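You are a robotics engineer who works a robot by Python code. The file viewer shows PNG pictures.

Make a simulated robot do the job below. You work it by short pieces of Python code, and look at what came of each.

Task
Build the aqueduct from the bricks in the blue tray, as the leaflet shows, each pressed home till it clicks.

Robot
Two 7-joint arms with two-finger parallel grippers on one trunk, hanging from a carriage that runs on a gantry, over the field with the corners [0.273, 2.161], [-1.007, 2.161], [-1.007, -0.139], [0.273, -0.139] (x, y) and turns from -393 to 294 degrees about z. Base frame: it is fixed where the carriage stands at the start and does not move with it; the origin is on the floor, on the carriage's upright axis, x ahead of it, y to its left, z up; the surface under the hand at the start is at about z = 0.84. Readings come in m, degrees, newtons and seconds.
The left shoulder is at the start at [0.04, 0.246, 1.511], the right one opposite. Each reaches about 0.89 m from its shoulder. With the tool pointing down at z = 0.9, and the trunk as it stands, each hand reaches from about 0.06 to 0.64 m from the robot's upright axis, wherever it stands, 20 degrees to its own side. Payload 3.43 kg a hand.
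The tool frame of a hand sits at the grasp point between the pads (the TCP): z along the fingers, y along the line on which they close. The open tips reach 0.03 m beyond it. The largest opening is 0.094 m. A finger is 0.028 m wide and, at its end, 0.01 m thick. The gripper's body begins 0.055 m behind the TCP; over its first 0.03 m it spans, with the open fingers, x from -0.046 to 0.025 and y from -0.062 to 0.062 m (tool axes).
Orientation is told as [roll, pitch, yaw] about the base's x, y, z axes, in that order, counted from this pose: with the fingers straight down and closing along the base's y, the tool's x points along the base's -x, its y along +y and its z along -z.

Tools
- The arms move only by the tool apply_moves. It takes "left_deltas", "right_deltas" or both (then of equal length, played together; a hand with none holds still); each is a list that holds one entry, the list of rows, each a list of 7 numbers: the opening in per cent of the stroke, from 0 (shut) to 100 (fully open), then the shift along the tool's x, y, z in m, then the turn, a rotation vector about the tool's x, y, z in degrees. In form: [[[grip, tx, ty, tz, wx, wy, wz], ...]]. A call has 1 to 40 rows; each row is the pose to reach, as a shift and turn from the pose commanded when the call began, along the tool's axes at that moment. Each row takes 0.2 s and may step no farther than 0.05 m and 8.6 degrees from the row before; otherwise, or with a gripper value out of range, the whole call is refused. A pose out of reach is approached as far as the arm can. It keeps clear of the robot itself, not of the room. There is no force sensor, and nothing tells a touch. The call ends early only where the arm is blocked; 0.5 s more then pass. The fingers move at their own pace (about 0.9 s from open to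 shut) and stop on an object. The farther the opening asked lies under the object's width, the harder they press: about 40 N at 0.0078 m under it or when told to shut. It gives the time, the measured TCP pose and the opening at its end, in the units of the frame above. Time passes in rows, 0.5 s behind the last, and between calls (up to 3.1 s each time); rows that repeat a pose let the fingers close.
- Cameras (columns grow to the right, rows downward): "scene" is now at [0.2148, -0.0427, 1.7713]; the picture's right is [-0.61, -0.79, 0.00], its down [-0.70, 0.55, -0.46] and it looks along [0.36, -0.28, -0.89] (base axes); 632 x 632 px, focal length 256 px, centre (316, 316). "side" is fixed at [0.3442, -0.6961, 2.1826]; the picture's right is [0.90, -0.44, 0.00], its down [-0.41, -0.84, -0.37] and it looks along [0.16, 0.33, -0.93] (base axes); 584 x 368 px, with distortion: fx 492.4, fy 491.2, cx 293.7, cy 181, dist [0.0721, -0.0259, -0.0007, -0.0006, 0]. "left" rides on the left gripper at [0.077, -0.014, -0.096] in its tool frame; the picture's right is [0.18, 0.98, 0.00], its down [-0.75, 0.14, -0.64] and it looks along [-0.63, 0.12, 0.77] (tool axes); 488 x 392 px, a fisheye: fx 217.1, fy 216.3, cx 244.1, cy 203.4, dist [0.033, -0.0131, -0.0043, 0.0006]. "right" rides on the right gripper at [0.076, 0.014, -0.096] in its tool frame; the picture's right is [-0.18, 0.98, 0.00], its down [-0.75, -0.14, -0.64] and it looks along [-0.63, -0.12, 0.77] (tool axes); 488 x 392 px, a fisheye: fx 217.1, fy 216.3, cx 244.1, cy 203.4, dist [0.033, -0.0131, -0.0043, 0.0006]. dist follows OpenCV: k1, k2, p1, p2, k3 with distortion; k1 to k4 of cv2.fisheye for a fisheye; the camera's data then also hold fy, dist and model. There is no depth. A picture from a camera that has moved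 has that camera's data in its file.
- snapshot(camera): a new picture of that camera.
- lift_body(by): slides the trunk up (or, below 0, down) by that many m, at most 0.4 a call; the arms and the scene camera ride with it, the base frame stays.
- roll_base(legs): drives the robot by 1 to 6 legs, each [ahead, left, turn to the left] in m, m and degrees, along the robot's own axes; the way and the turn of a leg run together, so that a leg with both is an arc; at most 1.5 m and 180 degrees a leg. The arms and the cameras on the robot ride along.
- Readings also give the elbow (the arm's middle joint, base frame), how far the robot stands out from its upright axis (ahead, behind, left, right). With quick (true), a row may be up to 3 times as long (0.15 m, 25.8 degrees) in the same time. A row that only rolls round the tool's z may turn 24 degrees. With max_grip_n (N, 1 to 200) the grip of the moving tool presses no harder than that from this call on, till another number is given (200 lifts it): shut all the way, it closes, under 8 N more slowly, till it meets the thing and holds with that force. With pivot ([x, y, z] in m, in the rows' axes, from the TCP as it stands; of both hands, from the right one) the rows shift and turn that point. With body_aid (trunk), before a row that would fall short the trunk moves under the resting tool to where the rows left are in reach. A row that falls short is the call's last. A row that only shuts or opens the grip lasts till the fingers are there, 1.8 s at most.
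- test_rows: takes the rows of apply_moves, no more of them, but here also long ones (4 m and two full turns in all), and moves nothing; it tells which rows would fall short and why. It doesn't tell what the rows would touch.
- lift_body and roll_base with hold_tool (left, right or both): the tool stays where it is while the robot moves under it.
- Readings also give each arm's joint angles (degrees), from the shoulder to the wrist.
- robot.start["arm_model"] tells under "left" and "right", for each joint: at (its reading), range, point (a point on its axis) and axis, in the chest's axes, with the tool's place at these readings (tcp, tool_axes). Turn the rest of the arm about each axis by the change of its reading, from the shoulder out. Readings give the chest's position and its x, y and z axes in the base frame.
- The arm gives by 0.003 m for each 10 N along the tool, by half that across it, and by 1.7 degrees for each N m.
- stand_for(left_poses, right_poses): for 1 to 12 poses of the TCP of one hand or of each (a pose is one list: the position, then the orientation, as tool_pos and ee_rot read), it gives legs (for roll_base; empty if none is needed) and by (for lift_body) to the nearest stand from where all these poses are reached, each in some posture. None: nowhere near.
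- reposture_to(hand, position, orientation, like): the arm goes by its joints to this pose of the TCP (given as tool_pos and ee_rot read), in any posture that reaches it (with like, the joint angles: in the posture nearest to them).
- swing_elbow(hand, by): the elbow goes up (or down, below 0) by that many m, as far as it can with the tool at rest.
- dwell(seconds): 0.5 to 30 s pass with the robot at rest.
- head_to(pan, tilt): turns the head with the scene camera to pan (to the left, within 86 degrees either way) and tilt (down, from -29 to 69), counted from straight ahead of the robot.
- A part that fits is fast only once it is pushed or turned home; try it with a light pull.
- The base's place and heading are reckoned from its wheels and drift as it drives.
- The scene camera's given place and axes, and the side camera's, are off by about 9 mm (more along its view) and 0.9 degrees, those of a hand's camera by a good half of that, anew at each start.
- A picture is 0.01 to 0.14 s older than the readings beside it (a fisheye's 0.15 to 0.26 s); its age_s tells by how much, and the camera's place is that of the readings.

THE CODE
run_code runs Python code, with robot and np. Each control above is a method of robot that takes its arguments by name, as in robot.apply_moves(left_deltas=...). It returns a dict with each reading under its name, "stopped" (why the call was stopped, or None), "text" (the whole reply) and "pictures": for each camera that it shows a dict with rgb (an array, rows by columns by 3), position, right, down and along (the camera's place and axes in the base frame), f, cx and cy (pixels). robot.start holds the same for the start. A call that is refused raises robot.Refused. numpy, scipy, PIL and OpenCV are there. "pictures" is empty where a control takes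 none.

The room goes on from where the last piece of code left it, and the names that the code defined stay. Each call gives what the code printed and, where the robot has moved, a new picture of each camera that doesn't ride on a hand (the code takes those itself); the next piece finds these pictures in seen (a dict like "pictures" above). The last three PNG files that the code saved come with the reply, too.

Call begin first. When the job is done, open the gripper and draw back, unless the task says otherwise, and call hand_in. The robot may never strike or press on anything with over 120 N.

Request:
begin()

```text
The code runs in /workdir/runs/start0.
time: 0.0
left_tool_pos: [0.5575, 0.0511, 1.1297]
left_ee_rot: [-0.1, 0.0, 0.1]
left_width: 0.094
left_joint angles: [29.3, -9.8, -19.5, 77.8, 4.1, -108.5, 17.8]
left_elbow: [0.2295, 0.1777, 1.2371]
right_tool_pos: [0.4616, -0.3627, 1.176]
right_ee_rot: [0.0, -0.1, 0.0]
right_width: 0.0944
right_joint angles: [79.7, 60.5, -88.4, 99.8, -83.6, -6.2, 129.0]
right_elbow: [0.2332, -0.525, 1.4771]
trunk travel left (down, up): [-0.664, 0.117]
robot x, y, heading: [0.0008, -0.0009, -0.1]
stands out: [0.605, 0.094, 0.312, 0.597]
chest position: [-0.0007, 0.0003, 1.5105]
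chest axes: [[1.0, 0.0, 0.0], [0.0, 1.0, 0.0], [0.0, 0.0, 1.0]]
head pan, tilt: [-37.9, 62.7]
at 0 s; pictures: scene, side
```

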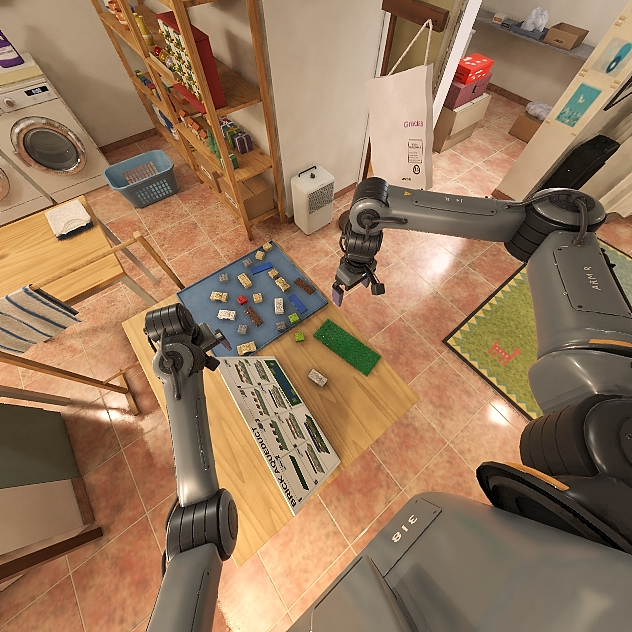

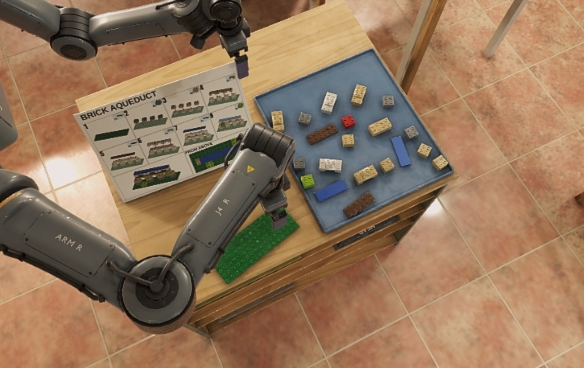

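```python
import numpy as np, cv2
from PIL import Image
print(robot.start.keys())
print(robot.start['arm_model'])
for c in ['left','right']:
    r=robot.snapshot(camera=c)
    p=r['pictures'][c]
    print({k:v for k,v in p.items() if k!='rgb'})
    Image.fromarray(p['rgb']).resize((976,784),Image.LANCZOS).save(f'{c}.png')
print(r['text'])
for c in ['scene','side']:
    print({k:v for k,v in robot.start['pictures'][c].items() if k!='rgb'})
```

```text
dict_keys(['stopped', 'text', 'time', 'left_tool_pos', 'left_ee_rot', 'left_width', 'left_joint angles', 'left_elbow', 'right_tool_pos', 'right_ee_rot', 'right_width', 'right_joint angles', 'right_elbow', 'trunk travel left (down, up)', 'robot x, y, heading', 'stands out', 'chest position', 'chest axes', 'head pan, tilt', 'pictures', 'arm_model'])
{'left': {'at': [29.27, -9.82, -19.48, 77.77, 4.1, -108.53, 17.8], 'range': [[-66.0, 170.0], [-23.0, 147.0], [-147.0, 147.0], [2.0, 144.0], [-84.0, 84.0], [-115.0, 115.0], [-172.0, 172.0]], 'point': [[0.04, 0.1732, 0.0], [0.04, 0.2462, 0.0], [0.089, 0.2288, -0.0873], [0.2281, 0.1781, -0.2752], [0.4862, 0.074, -0.2151], [0.5568, 0.0513, -0.1903], [0.5568, 0.0513, -0.2453]], 'axis': [[0.0, -1.0, 0.0], [0.8723, 0.0, 0.489], [-0.4818, 0.1706, 0.8595], [-0.3695, -0.929, -0.0227], [-0.3026, 0.0971, 0.9482], [-0.3057, -0.9521, 0.0], [0.0, 0.0, 1.0]], 'slides': [False, False, False, False, False, False, False], 'tcp': [0.5568, 0.0513, -0.3803], 'tool_axes': [[-1.0, 0.0001, 0.0], [0.0001, 1.0, 0.0], [0.0, 0.0, -1.0]]}, 'right': {'at': [79.71, 60.48, -88.36, 99.81, -83.65, -6.21, 128.96], 'range': [[-66.0, 170.0], [-23.0, 147.0], [-147.0, 147.0], [2.0, 144.0], [-84.0, 84.0], [-115.0, 115.0], [-172.0, 172.0]], 'point': [[0.04, -0.1732, 0.0], [0.04, -0.2462, 0.0], [0.0893, -0.3346, -0.0089],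 [0.2312, -0.5256, -0.0338], [0.4674, -0.3705, -0.0684], [0.4621, -0.3639, -0.1461], [0.4621, -0.3639, -0.2011]], 'axis': [[0.0, -1.0, 0.0], [-0.1786, 0.0, -0.9839], [0.4848, -0.8702, -0.088], [0.154, -0.0141, 0.988], [0.6244, -0.7736, -0.1084], [0.7781, 0.6281, -0.0004], [-0.0004, -0.0001, -1.0]], 'slides': [False, False, False, False, False, False, False], 'tcp': [0.462, -0.3639, -0.3361], 'tool_axes': [[-1.0, 0.0008, 0.0004], [0.0008, 1.0, -0.0001], [-0.0004, -0.0001, -1.0]]}}
{'position': array([0.48  , 0.0361, 1.2277]), 'right': array([-1.833e-01,  9.830e-01,  1.000e-04]), 'down': array([0.7531, 0.1403, 0.6428]), 'along': array([ 0.6318,  0.1179, -0.7661]), 'f': 217.1, 'cx': 244.1, 'cy': 203.4, 'fy': 216.3, 'dist': array([ 0.033 , -0.0131, -0.0043,  0.0006]), 'model': 'fisheye', 'age_s': 0.245}
{'position': array([ 0.3838, -0.3495,  1.2712]), 'right': array([ 0.1858,  0.9826, -0.001 ]), 'down': array([ 0.7541, -0.142 ,  0.6412]), 'along': array([ 0.6299, -0.1199, -0.7673]), 'f': 217.1, 'cx': 244.1, 'cy': 203.4, 'fy': 216.3, 'dist': array([ 0.033 , -0.0131, -0.0043,  0.0006]), 'model': 'fisheye', 'age_s': 0.188}
taken
{'position': array([ 0.2148, -0.0427,  1.7713]), 'right': array([-0.6138, -0.7895,  0.    ]), 'down': array([-0.7013,  0.5452, -0.4593]), 'along': array([ 0.3626, -0.2819, -0.8883]), 'f': 255.9, 'cx': 316.0, 'cy': 316.0, 'age_s': 0.046}
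{'position': array([ 0.3442, -0.6961,  2.1826]), 'right': array([ 0.8997, -0.4366,  0.    ]), 'down': array([-0.4059, -0.8363, -0.3685]), 'along': array([ 0.1609,  0.3316, -0.9296]), 'f': 492.4, 'cx': 293.7, 'cy': 181.0, 'fy': 491.2, 'dist': array([ 0.0721, -0.0259, -0.0007, -0.0006,  0.    ]), 'model': 'radial', 'age_s': 0.04}
at 0 s; pictures: left.png, right.png
```

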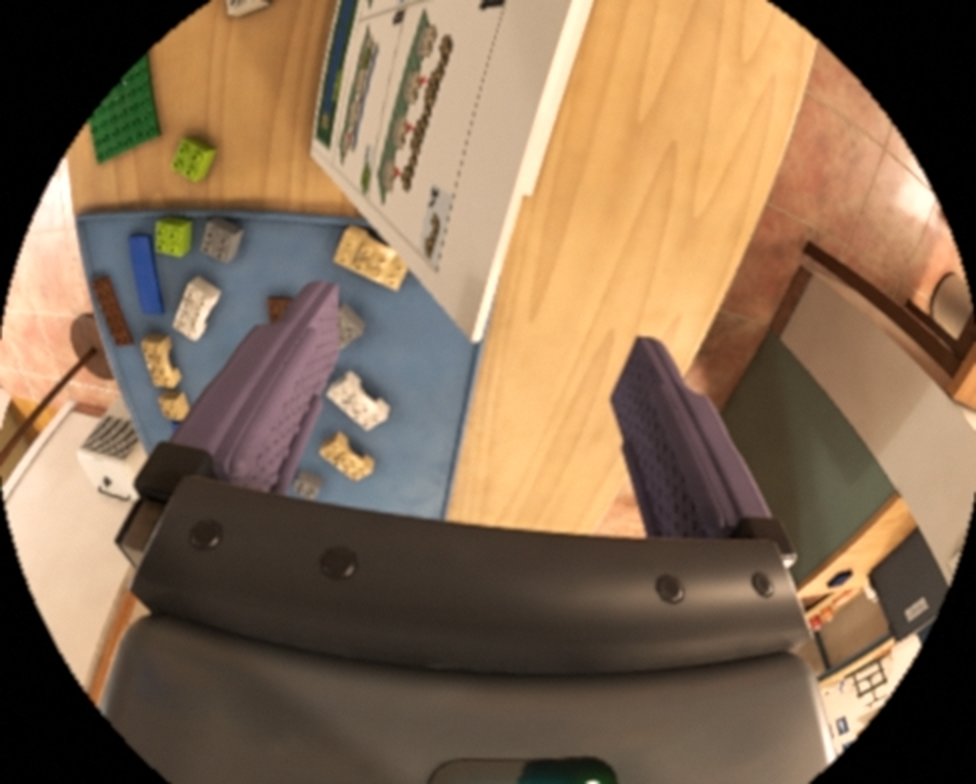

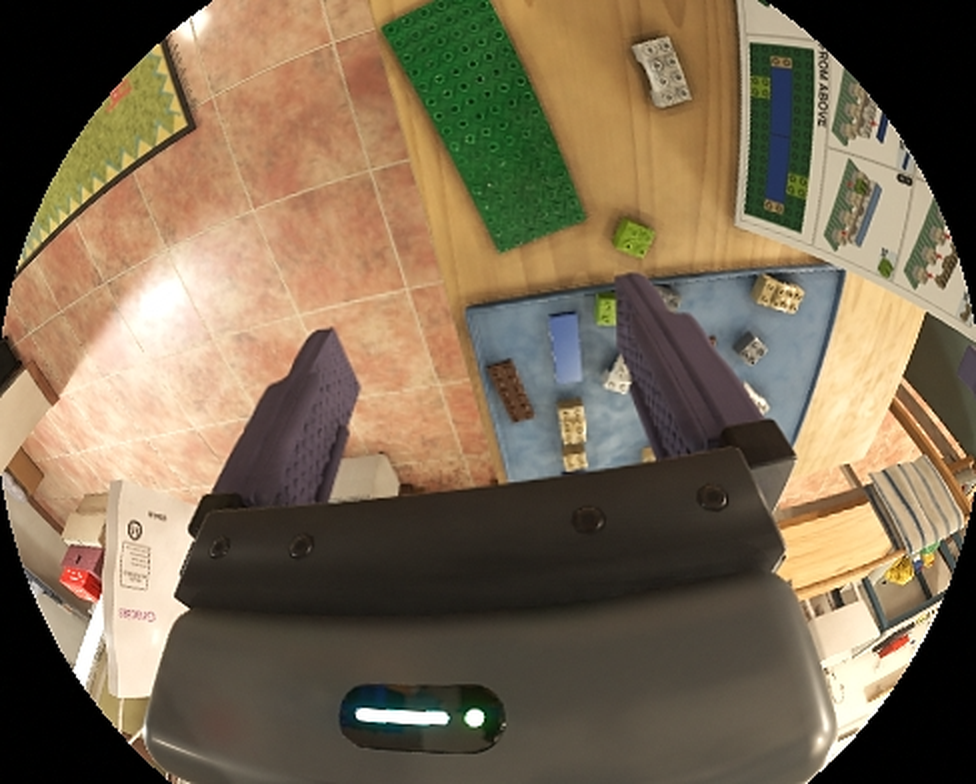

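```python
from scipy.spatial.transform import Rotation as Rot
R0=np.diag([-1.,1.,-1.])
def rpy2R(rpy): return Rot.from_euler('xyz',rpy,degrees=True).as_matrix()@R0
def R2rpy(R): return Rot.from_matrix(R@R0.T).as_euler('xyz',degrees=True)
def save(img,name,scale=1,box=None):
    if box is not None:
        x0,y0,x1,y1=box; img=img[y0:y1,x0:x1]
    im=Image.fromarray(img)
    im.resize((int(im.width*scale),int(im.height*scale)),Image.BICUBIC).save(name)
def rays(p,uv):
    uv=np.array(uv,float).reshape(-1,2)
    K=np.array([[p['f'],0,p['cx']],[0,p.get('fy',p['f']),p['cy']],[0,0,1.]])
    m=p.get('model')
    if m=='fisheye':
        x=(uv[:,0]-K[0,2])/K[0,0]; y=(uv[:,1]-K[1,2])/K[1,1]
        td=np.hypot(x,y); t=td.copy(); k=p['dist']
        for i in range(20):
            t=td/(1+k[0]*t**2+k[1]*t**4+k[2]*t**6+k[3]*t**8)
        s=np.sin(t)/np.maximum(td,1e-9)
        d=np.c_[x*s,y*s,np.cos(t)]
    else:
        n=cv2.undistortPoints(uv.reshape(-1,1,2),K,np.array(p['dist']) if m else None).reshape(-1,2)
        d=np.c_[n,np.ones(len(n))]
    M=np.array([p['right'],p['down'],p['along']])
    d=d@M
    return d/np.linalg.norm(d,axis=1,keepdims=True)
def onz(p,uv,z):
    d=rays(p,uv); o=np.array(p['position'])
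    return o+d*((z-o[2])/d[:,2])[:,None]
def proj(p,P):
    P=np.array(P,float).reshape(-1,3)
    M=np.array([p['right'],p['down'],p['along']])
    c=(P-np.array(p['position']))@M.T
    m=p.get('model'); fy=p.get('fy',p['f'])
    if m=='fisheye':
        r=np.hypot(c[:,0],c[:,1]); t=np.arctan2(r,c[:,2]); k=p['dist']
        td=t*(1+k[0]*t**2+k[1]*t**4+k[2]*t**6+k[3]*t**8)
        s=td/np.maximum(r,1e-12)
        x=c[:,0]*s; y=c[:,1]*s
    else:
        x=c[:,0]/c[:,2]; y=c[:,1]/c[:,2]
        if m:
            k1,k2,p1,p2,k3=p['dist']; r2=x*x+y*y; a=1+k1*r2+k2*r2**2+k3*r2**3
            x,y=x*a+2*p1*x*y+p2*(r2+2*x*x), y*a+p1*(r2+2*y*y)+2*p2*x*y
    return np.c_[p['f']*x+p['cx'],fy*y+p['cy']]
S=robot.start['pictures']
save(S['scene']['rgb'],'a.png',4,(150,220,420,520))
save(S['side']['rgb'],'b.png',3,(60,20,480,330))
print(onz(S['side'],[(125,201),(252,165),(257,98),(372,50),(454,174),(325,233),(217,268),(232,283),(298,228)],0.84))
print(onz(S['scene'],[(296,513),(340,462),(275,358),(330,319),(381,357),(367,376),(314,335),(318,378),(299,337)],0.84))
```

```text
[[ 0.1151635  -0.06202506  0.84      ]
 [ 0.48755518 -0.11704105  0.84      ]
 [ 0.59558966  0.08538335  0.84      ]
 [ 1.00668715  0.08506775  0.84      ]
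 [ 1.00875215 -0.4024456   0.84      ]
 [ 0.58693213 -0.39752081  0.84      ]
 [ 0.27628832 -0.35628318  0.84      ]
 [ 0.29704403 -0.41169281  0.84      ]
 [ 0.52501018 -0.35127788  0.84      ]]
[[ 0.11782828  0.106919    0.84      ]
 [ 0.13782278 -0.07904105  0.84      ]
 [ 0.5490188  -0.10641006  0.84      ]
 [ 0.54910062 -0.37481533  0.84      ]
 [ 0.30613023 -0.42522209  0.84      ]
 [ 0.28571443 -0.33388689  0.84      ]
 [ 0.53316906 -0.2802191   0.84      ]
 [ 0.38985577 -0.18802346  0.84      ]
 [ 0.56260756 -0.22846973  0.84      ]]
at 0 s; pictures: a.png, b.png
```

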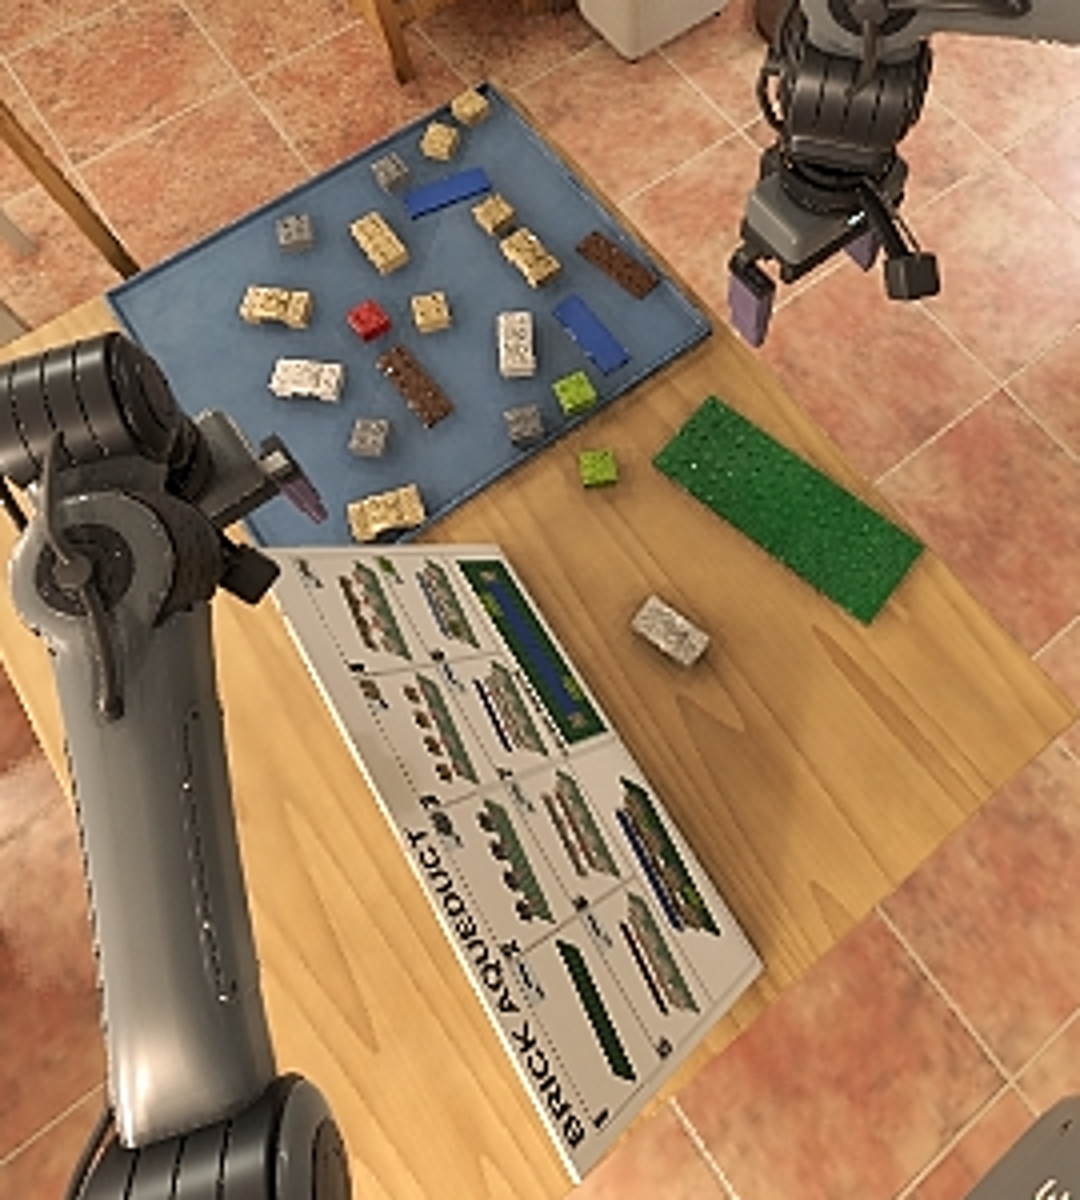

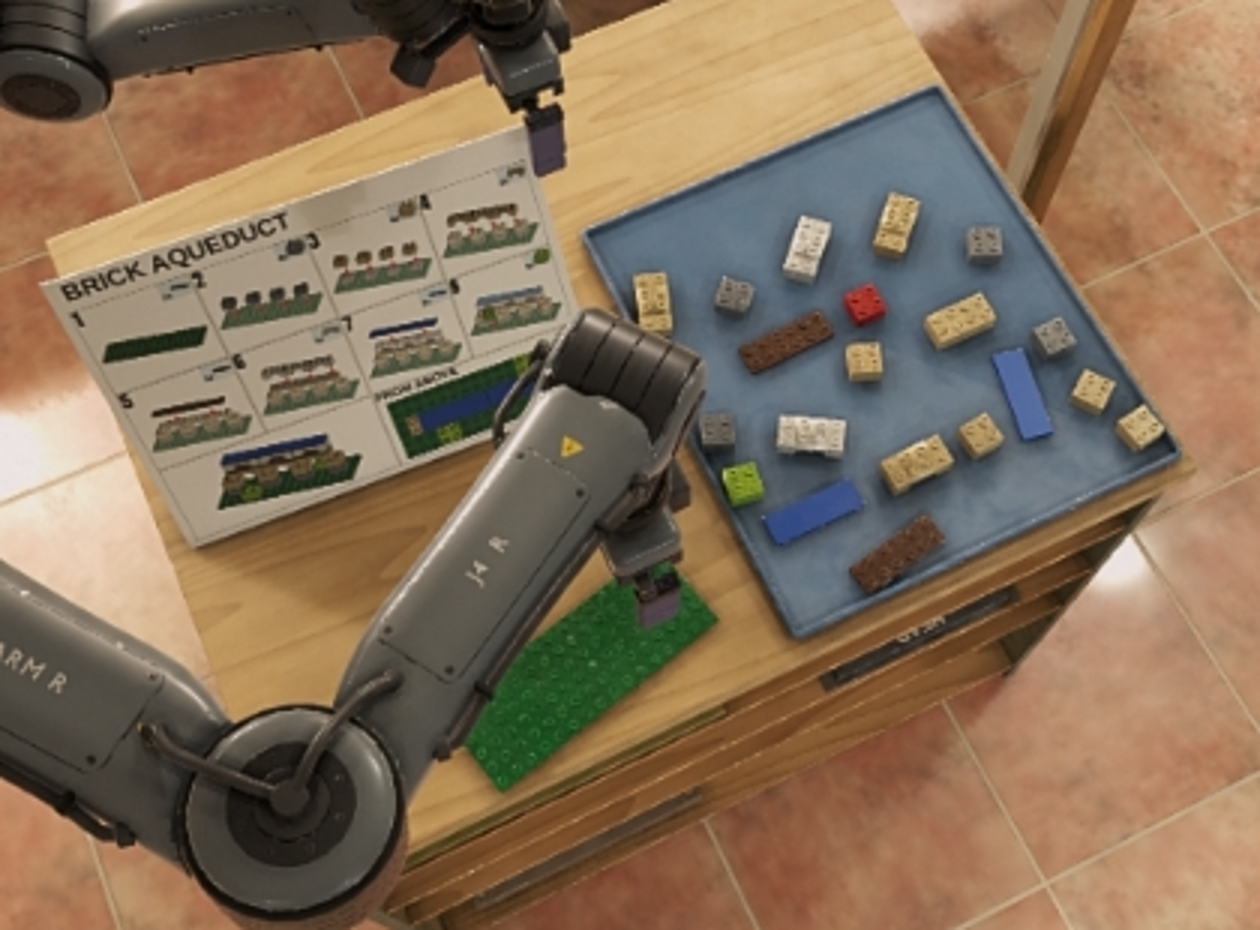

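```python
def tri(obs):
    A=np.zeros((3,3));b=np.zeros(3)
    for p,uv in obs:
        d=rays(p,uv)[0];o=np.array(p['position']);M=np.eye(3)-np.outer(d,d);A+=M;b+=M@o
    X=np.linalg.solve(A,b)
    return X,[np.round(proj(p,X)[0]-uv,1) for p,uv in obs]
print(tri([(S['side'],(73.3,114.3)),(S['scene'],(295,515.7))]))
print(tri([(S['side'],(125,202.3)),(S['scene'],(341.2,462))]))
print(tri([(S['side'],(236,62.7)),(S['scene'],(213.7,357))]))
print(tri([(S['side'],(60+718/3,20+620/3)),(S['scene'],(150+712/4,220+397/4))]))
print(tri([(S['side'],(60+503/3,20+792/3)),(S['scene'],(150+923/4,220+548/4))]))
print(tri([(S['side'],(60+863/3,20+300/3)),(S['scene'],(150+367/4,220+317/4))]))
ST={'last':robot.start}
GRIP={'left':100,'right':100}
def upd(r):
    if 'left_tool_pos' in r: ST['last']=r
    return r
def pose(h):
    r=ST['last']; return np.array(r[h+'_tool_pos']),rpy2R(r[h+'_ee_rot'])
CMD={h:pose(h) for h in ['left','right']}
def mkrows(h,p,R,g=None,step=0.04,ang=7.5,n=None,frm=None):
    p0,Ra=CMD[h]
    if g is None: g=GRIP[h]
    ps,Rs=(p0,Ra) if frm is None else frm
    rv=Rot.from_matrix(Rs.T@R).as_rotvec()
    if n is None: n=int(max(1,np.ceil(np.linalg.norm(p-ps)/step),np.ceil(np.degrees(np.linalg.norm(rv))/ang)))
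    rows=[]
    for i in range(1,n+1):
        t=i/n; pi=ps+(p-ps)*t; Ri=Rs@Rot.from_rotvec(rv*t).as_matrix()
        rows.append([float(g)]+list(Ra.T@(pi-p0))+list(np.degrees(Rot.from_matrix(Ra.T@Ri).as_rotvec())))
    return [[float(x) for x in r] for r in rows]
def rep(h):
    r=ST['last']; return f"{h} t={r['time']} pos={r[h+'_tool_pos']} rot={r[h+'_ee_rot']} w={r[h+'_width']} err_mm={np.round((np.array(r[h+'_tool_pos'])-CMD[h][0])*1000,1)} j={r[h+'_joint angles']}"
def go(h,p=None,R=None,g=None,step=0.04,ang=7.5,n=None,hold=0,quiet=False,**kw):
    p=CMD[h][0] if p is None else np.array(p,float)
    R=CMD[h][1] if R is None else (rpy2R(R) if np.ndim(R)==1 else R)
    rows=mkrows(h,p,R,g,step,ang,n); rows+= [rows[-1]]*hold
    assert len(rows)<=40,len(rows)
    r=upd(robot.apply_moves(**{h+'_deltas':[rows]},**kw))
    if g is not None: GRIP[h]=g
    if r['stopped']:
        print('STOPPED',r['stopped']); CMD[h]=pose(h)
    else: CMD[h]=(p,R)
    if not quiet: print(rep(h))
    return r
def test(h,p,R):
    R=rpy2R(R) if np.ndim(R)==1 else R
    rows=mkrows(h,np.array(p,float),R)
    return robot.test_rows(**{h+'_deltas':[rows]})['text']
def snap(c):
    return robot.snapshot(camera=c)['pictures'][c]
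CAMT={'left':(np.array([0.077,-0.014,-0.096]),np.array([[0.18,0.98,0],[-0.75,0.14,-0.64],[-0.63,0.12,0.77]])),
      'right':(np.array([0.076,0.014,-0.096]),np.array([[-0.18,0.98,0],[-0.75,-0.14,-0.64],[-0.63,-0.12,0.77]]))}
print(test('right',[0.35,-0.2,1.08],[0,0,90]))
print(test('right',[0.35,-0.2,1.08],[0,0,-90]))
```

```text
(array([0.13710194, 0.06230825, 1.13412965]), [array([ 3.6, -1.8]), array([3.3, 3.9])])
(array([ 0.12948256, -0.08204393,  0.8770479 ]), [array([ 3.1, -1.7]), array([2.4, 2.4])])
(array([0.53967619, 0.03541899, 1.13164328]), [array([ 0.9, -1.7]), array([1.7, 0.8])])
(array([ 0.53190572, -0.35631903,  0.87818927]), [array([ 1.8, -2. ]), array([1.6, 1.1])])
(array([ 0.29526399, -0.41370748,  0.87089814]), [array([ 2.6, -2.1]), array([2. , 1.4])])
(array([ 0.79575596, -0.13419938,  0.91088115]), [array([ 1.1, -2.1]), array([1.5, 0.9])])
every row is in reach
right hand would fall short: row 5, 6, 7, 8, 9, 10, 11, 12, 13 (row 5: joint 5, 7 at its end (1 is at the shoulder); short by 0.004 m and 2.0 degrees; another posture of the arm reaches the last pose; with body_aid the robot looks for a place from which the rows are in reach)
at 0 s; pictures: scene, side
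```

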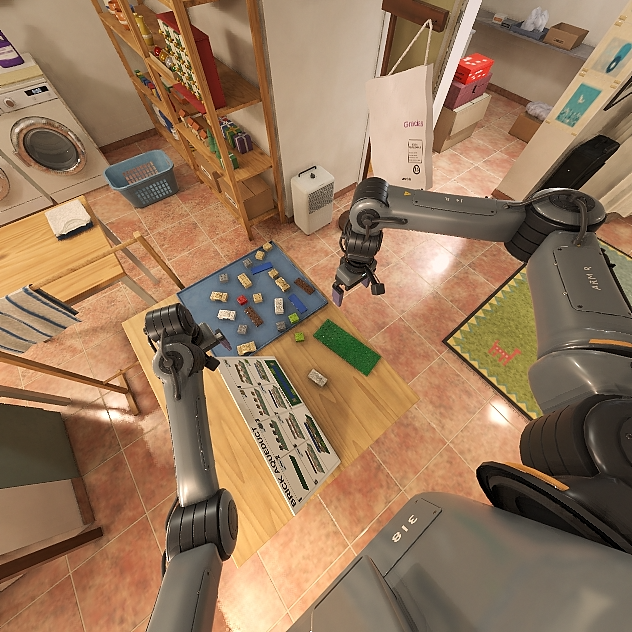

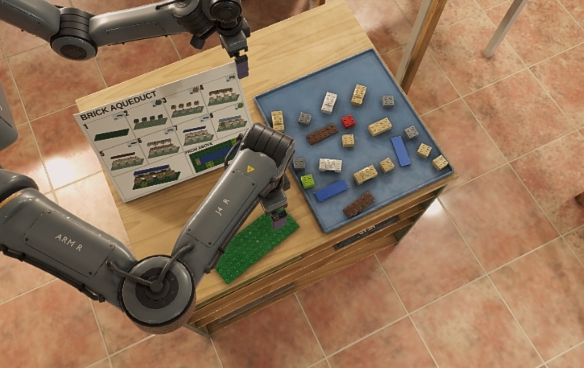

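```python
LO=np.array([0.13,-0.08,0.86]); LU=np.array([0.4026,-0.027,0]); LU/=np.linalg.norm(LU)
LV=np.array([0.0076,0.144,0.257]); LV-=LU*(LV@LU); LV/=np.linalg.norm(LV); LN=np.cross(LU,LV); print(LN)
def leafpose(u,v,dist,h='right',tilt=45):
    # tool z toward the leaflet, 'tilt' deg below horizontal
    f=-LN.copy(); f[2]=0; f/=np.linalg.norm(f)
    z=f*np.cos(np.radians(tilt))+np.array([0,0,-1])*np.sin(np.radians(tilt))
    x=-(f*np.sin(np.radians(tilt))+np.array([0,0,1])*np.cos(np.radians(tilt)))
    y=np.cross(z,x); R=np.c_[x,y,z]
    c=LO+LU*u+LV*v+LN*dist
    return c-R@CAMT[h][0],R
for a in [(0.2,0.17,0.28),(0.1,0.2,0.2),(0.3,0.2,0.2),(0.1,0.08,0.2),(0.3,0.08,0.2)]:
    p,R=leafpose(*a); print(p,R2rpy(R),test('right',p,R))
```

```text
[-0.05835692 -0.87016658  0.48928988]
[ 0.34088449 -0.13362355  1.13111964] [ 6.36110936e-15 -4.50000000e+01  8.61632562e+01] every row is in reach
[ 0.24675937 -0.04267305  1.11814008] [ 6.36110936e-15 -4.50000000e+01  8.61632562e+01] every row is in reach
[ 0.44631113 -0.05605581  1.11814008] [ 6.36110936e-15 -4.50000000e+01  8.61632562e+01] every row is in reach
[ 0.24283054 -0.10125624  1.01348554] [ 6.36110936e-15 -4.50000000e+01  8.61632562e+01] every row is in reach
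[ 0.4423823  -0.114639    1.01348554] [ 6.36110936e-15 -4.50000000e+01  8.61632562e+01] every row is in reach
at 0 s; pictures: scene, side
```

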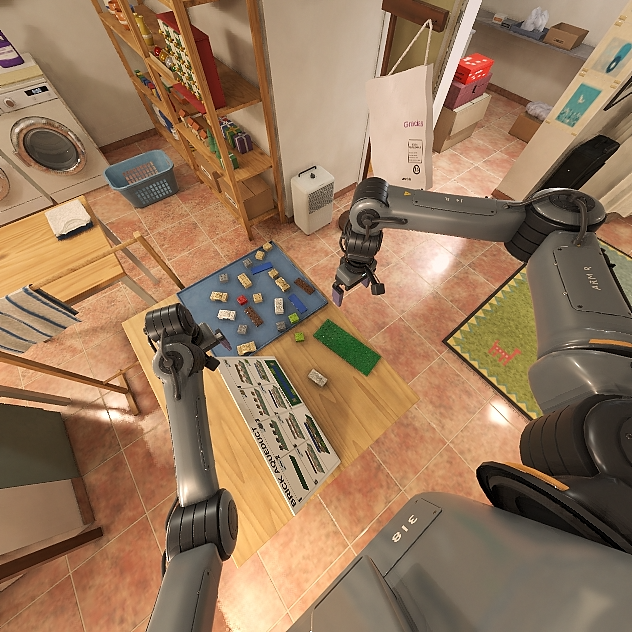

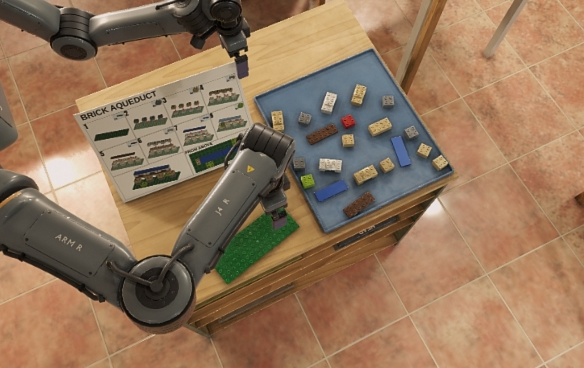

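```python
go('left',CMD['left'][0]+[0,0.05,0.12])
p,R=leafpose(0.2,0.17,0.28)
go('right',p,R)
def rect(p,u0,u1,v0,v1,res=0.0004,interp=cv2.INTER_CUBIC):
    us=np.arange(u0,u1,res); vs=np.arange(v1,v0,-res)
    U,V=np.meshgrid(us,vs); P=LO+U[...,None]*LU+V[...,None]*LV
    m=proj(p,P.reshape(-1,3)).reshape(*U.shape,2).astype(np.float32)
    return cv2.remap(p['rgb'],m[...,0],m[...,1],interp)
q=snap('right'); L0=q
save(q['rgb'],'a.png',2)
save(rect(q,-0.03,0.45,-0.03,0.34),'b.png')
```

```text
left t=1.3 pos=[0.5557, 0.0699, 1.1737] rot=[-0.1, 0.0, 0.1] w=0.094 err_mm=[ -1.8 -31.2 -76. ] j=[29.9, -12.5, -10.9, 82.9, -12.1, -115.2, 26.6]
right t=4.4 pos=[0.3404, -0.1327, 1.1308] rot=[-0.1, -45.0, 86.2] w=0.0944 err_mm=[-0.5  0.9 -0.3] j=[60.3, 66.0, -94.7, 123.6, -32.4, 1.2, 48.1]
at 4 s; pictures: scene, side, a.png, b.png
```

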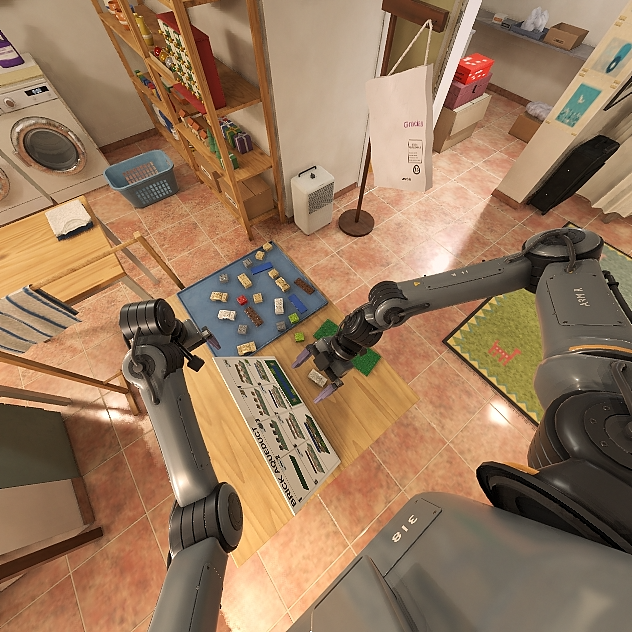

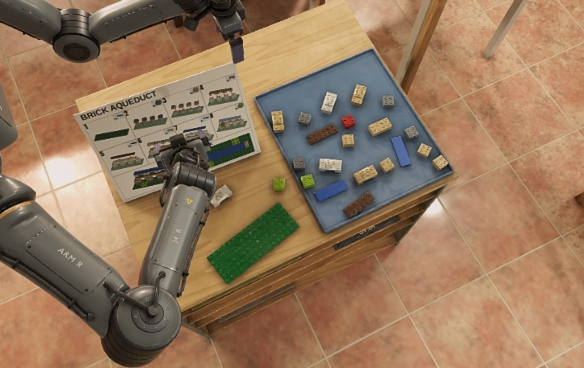

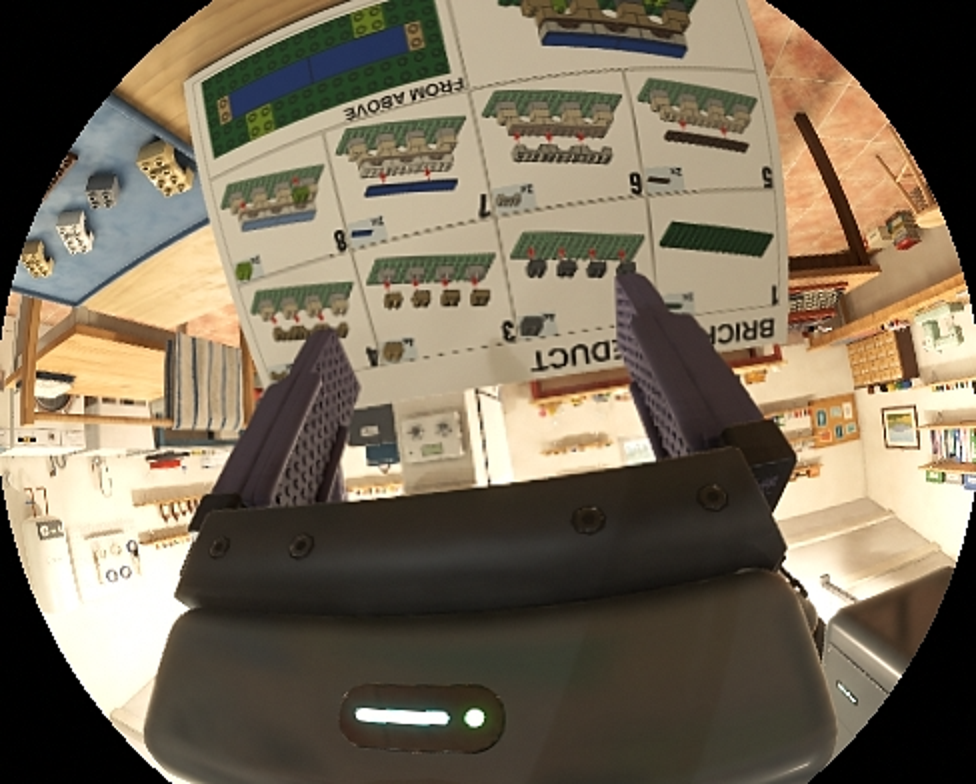

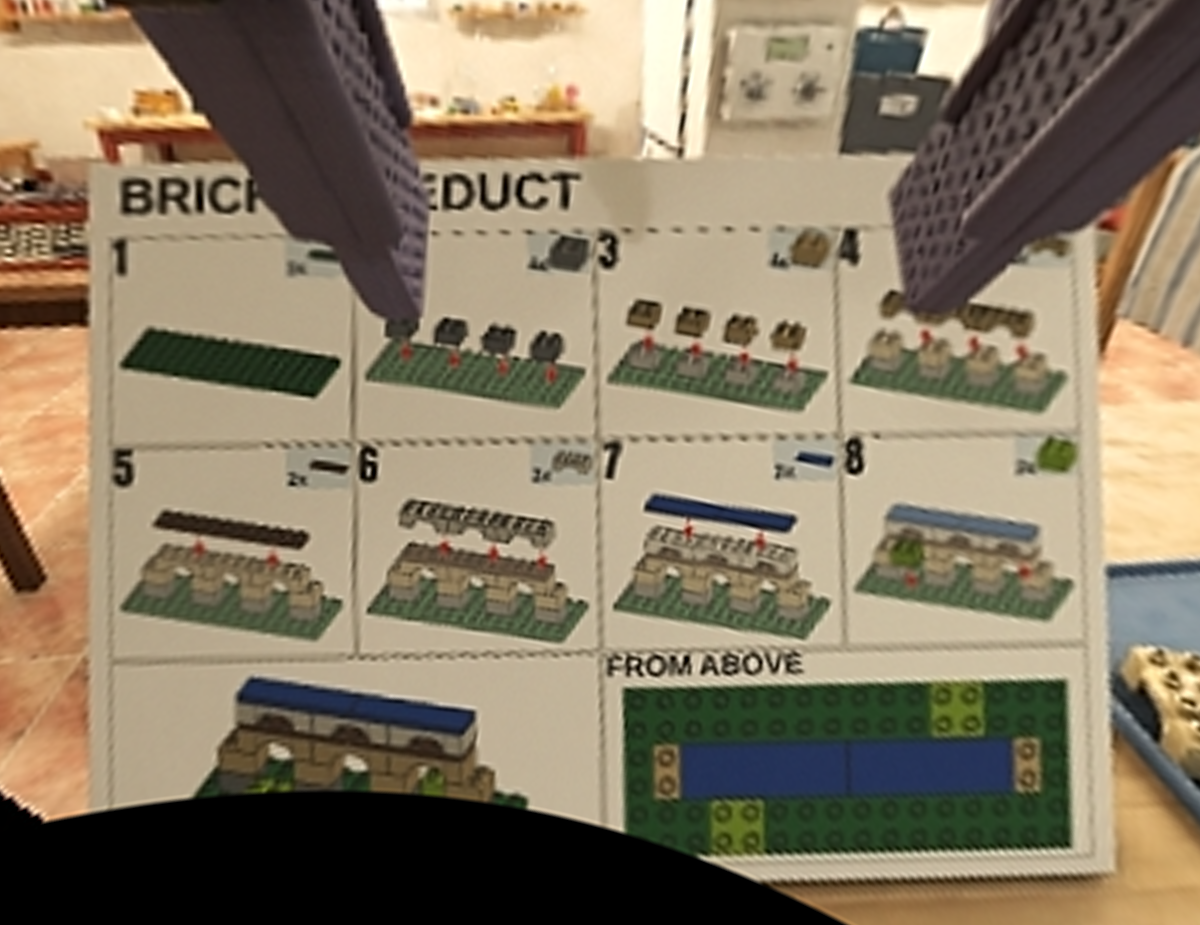

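```python
CMD['left']=pose('left')
def go(h,p=None,R=None,g=None,step=0.04,ang=7.5,n=None,hold=0,quiet=False,**kw):
    p=CMD[h][0] if p is None else np.array(p,float)
    R=CMD[h][1] if R is None else (rpy2R(R) if np.ndim(R)==1 else R)
    rows=mkrows(h,p,R,g,step,ang,n); rows+= [rows[-1]]*hold
    assert len(rows)<=40,len(rows)
    r=upd(robot.apply_moves(**{h+'_deltas':[rows]},**kw))
    if g is not None: GRIP[h]=g
    CMD[h]=(p,R)
    if r['stopped'] or 'short' in r['text'] or np.linalg.norm(pose(h)[0]-p)>0.015:
        print('!!!',r['stopped'],r['text']); CMD[h]=pose(h); ST['bad']=True
    else: ST['bad']=False
    if not quiet: print(rep(h))
    return r
LP={}
for k,a in [('a',(0.11,0.20,0.2)),('b',(0.30,0.20,0.2)),('c',(0.30,0.08,0.2)),('d',(0.11,0.08,0.2))]:
    p,R=leafpose(*a); r=go('right',p,R); LP[k]=snap('right')
print(r['text'])
save(rect(LP['a'],0.0,0.22,0.08,0.28,0.0002),'a.png')
save(rect(LP['b'],0.19,0.42,0.08,0.28,0.0002),'b.png')
save(rect(LP['d'],0.0,0.22,-0.02,0.17,0.0002),'c.png')
```

```text
right t=5.6 pos=[0.2573, -0.0452, 1.1188] rot=[0.1, -44.9, 85.9] w=0.0944 err_mm=[ 0.6 -1.9  0.7] j=[53.2, 56.1, -99.0, 132.5, -25.7, -19.7, 50.3]
right t=7.0 pos=[0.4452, -0.0563, 1.1164] rot=[0.1, -45.0, 86.0] w=0.0944 err_mm=[-1.1 -0.2 -1.7] j=[65.3, 45.4, -93.8, 103.2, -35.1, 4.6, 53.1]
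right t=8.0 pos=[0.441, -0.115, 1.0115] rot=[0.1, -45.1, 85.9] w=0.0944 err_mm=[-1.4 -0.4 -2. ] j=[57.0, 45.6, -98.7, 89.8, -26.7, 12.1, 40.4]
right t=9.4 pos=[0.2547, -0.1045, 1.0125] rot=[-0.1, -44.8, 86.1] w=0.0944 err_mm=[ 1.9 -2.6 -1. ] j=[43.6, 58.7, -103.2, 117.0, -14.5, -7.7, 33.0]
time: 9.4
left_tool_pos: [0.5562, 0.0697, 1.1737]
left_ee_rot: [-0.1, 0.0, 0.1]
left_width: 0.094
left_joint angles: [29.8, -12.4, -11.0, 82.8, -12.0, -115.0, 26.7]
left_elbow: [0.2317, 0.168, 1.2411]
right_tool_pos: [0.2547, -0.1045, 1.0125]
right_ee_rot: [-0.1, -44.8, 86.1]
right_width: 0.0944
right_joint angles: [43.6, 58.7, -103.2, 117.0, -14.5, -7.7, 33.0]
right_elbow: [0.1716, -0.5215, 1.3614]
right joints allow a turn about the tool's z of: [140.0, -210.0]
trunk travel left (down, up): [-0.664, 0.117]
robot x, y, heading: [0.0008, -0.0009, -0.1]
stands out: [0.608, 0.094, 0.314, 0.594]
chest position: [-0.0013, -0.0012, 1.5123]
chest axes: [[1.0, 0.0001, 0.0003], [-0.0001, 1.0, 0.0], [-0.0003, 0.0, 1.0]]
head pan, tilt: [-37.9, 62.7]
at 9 s; pictures: scene, side, a.png, b.png, c.png
```

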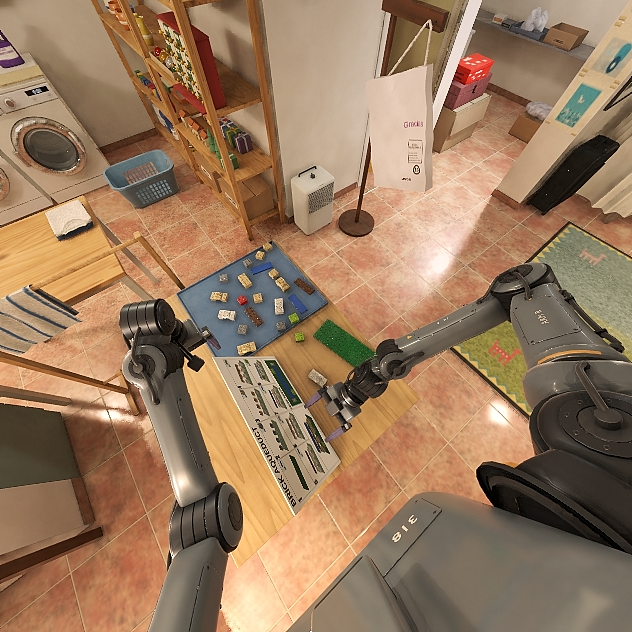

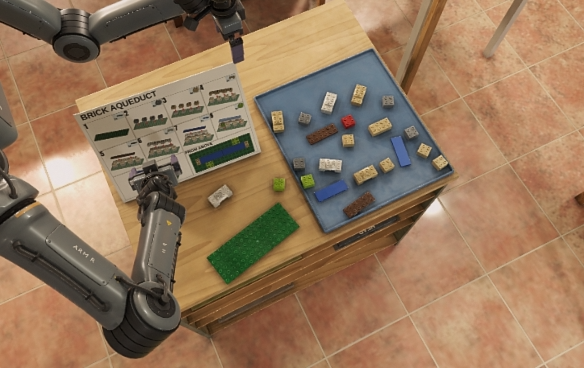

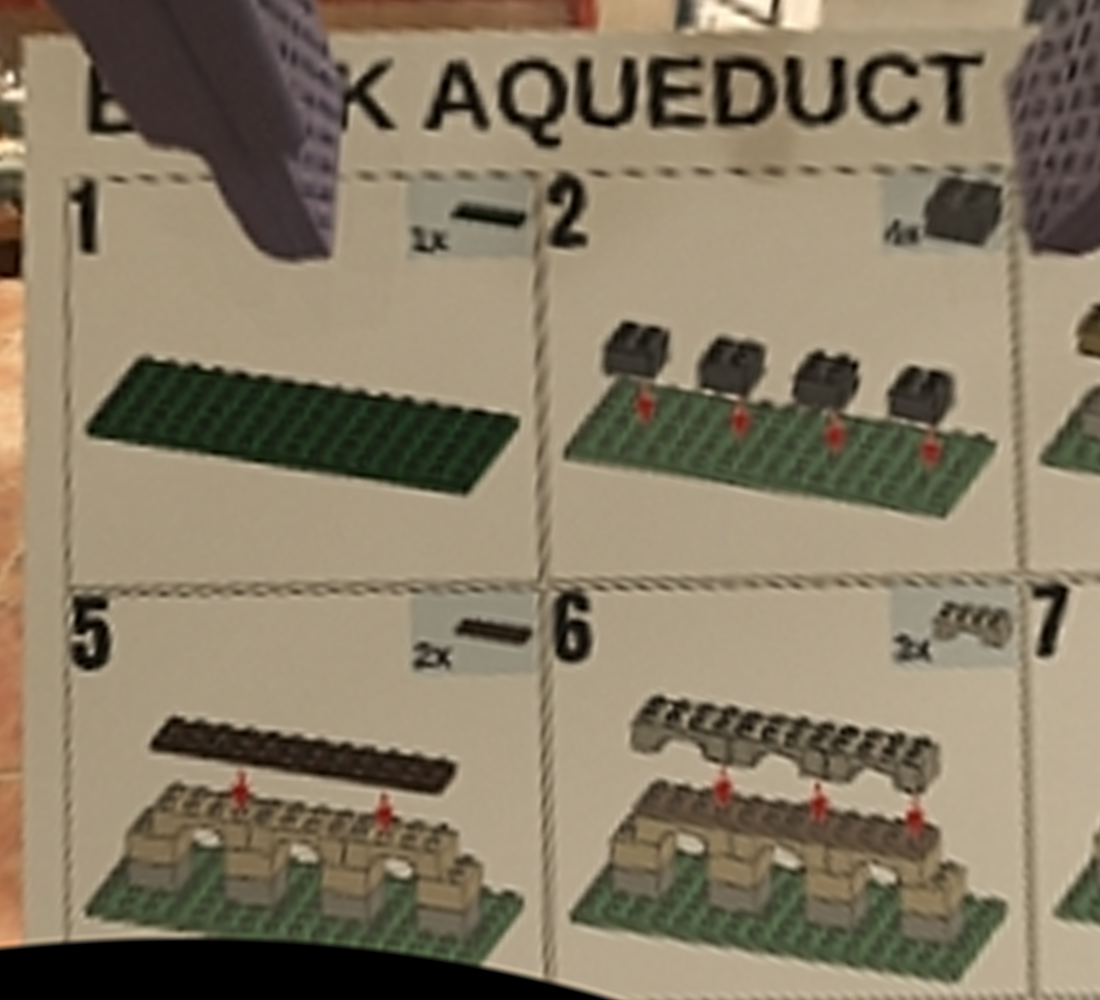

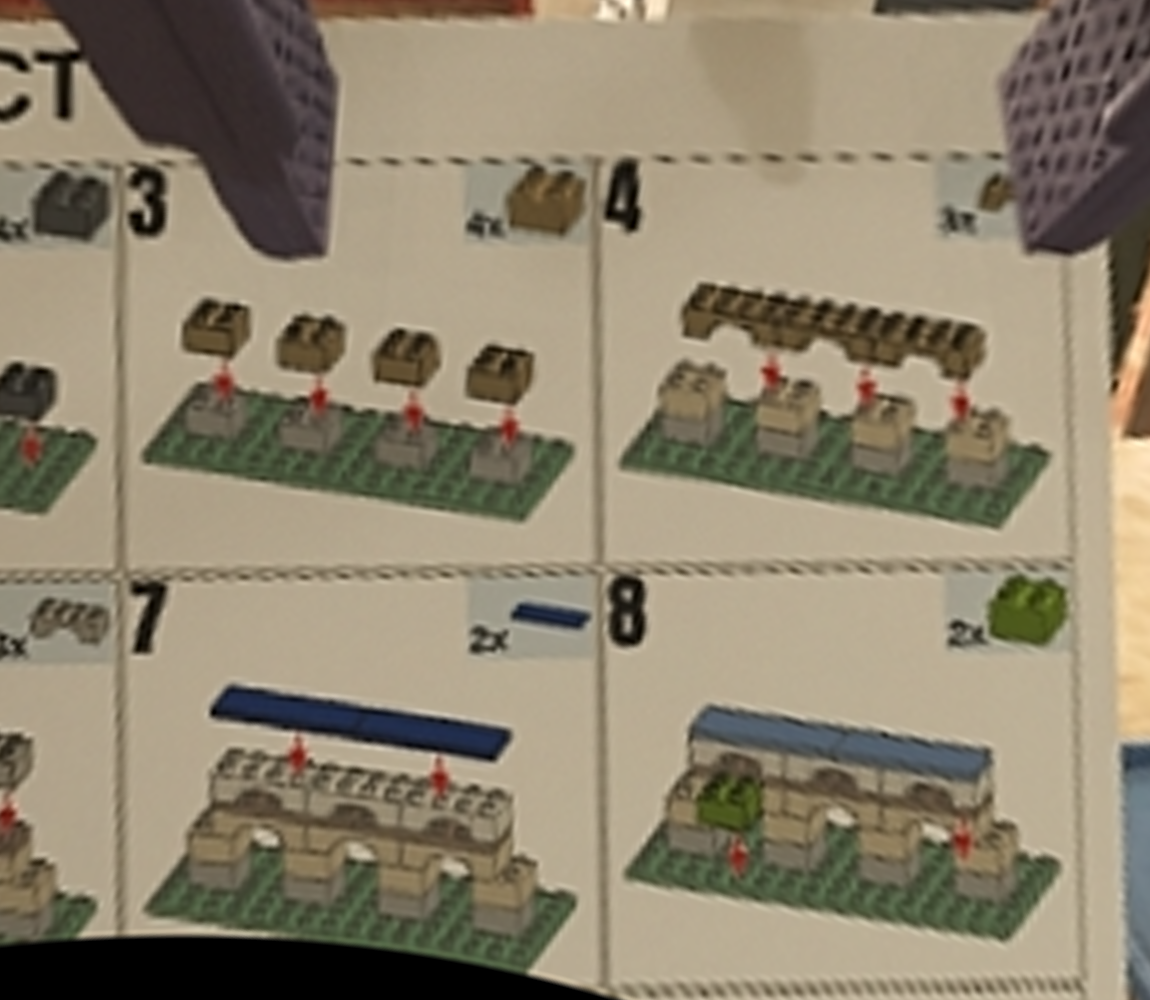

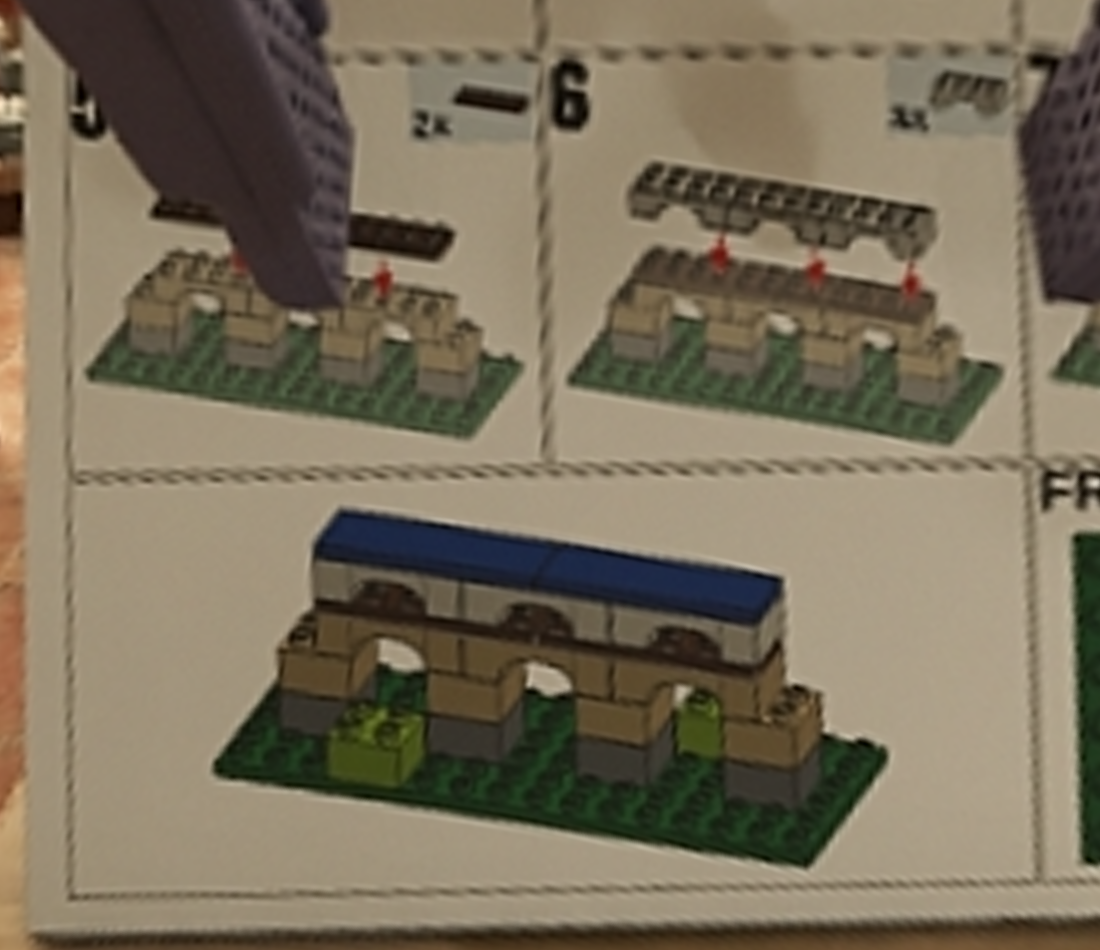

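```python
save(rect(LP['c'],0.19,0.42,-0.02,0.17,0.0002),'a.png')
p,R=leafpose(0.2,0.12,0.3); go('right',p,R)
print(test('right',[0.42,-0.33,1.05],[0,-10,75]))
go('right',[0.42,-0.30,1.05],[0,0,75])
q=snap('right'); save(q['rgb'],'b.png',2)
```

```text
right t=10.6 pos=[0.3378, -0.1758, 1.0978] rot=[0.0, -44.8, 85.9] w=0.0944 err_mm=[-0.3 -0.4  0.5] j=[58.7, 69.4, -98.4, 118.6, -29.0, 6.5, 40.9]
every row is in reach
right t=12.4 pos=[0.4193, -0.3002, 1.048] rot=[0.3, -0.2, 75.0] w=0.0944 err_mm=[-0.7 -0.2 -2. ] j=[71.9, 53.2, -101.7, 100.5, -65.8, -14.8, 60.2]
at 12 s; pictures: scene, side, a.png, b.png
```

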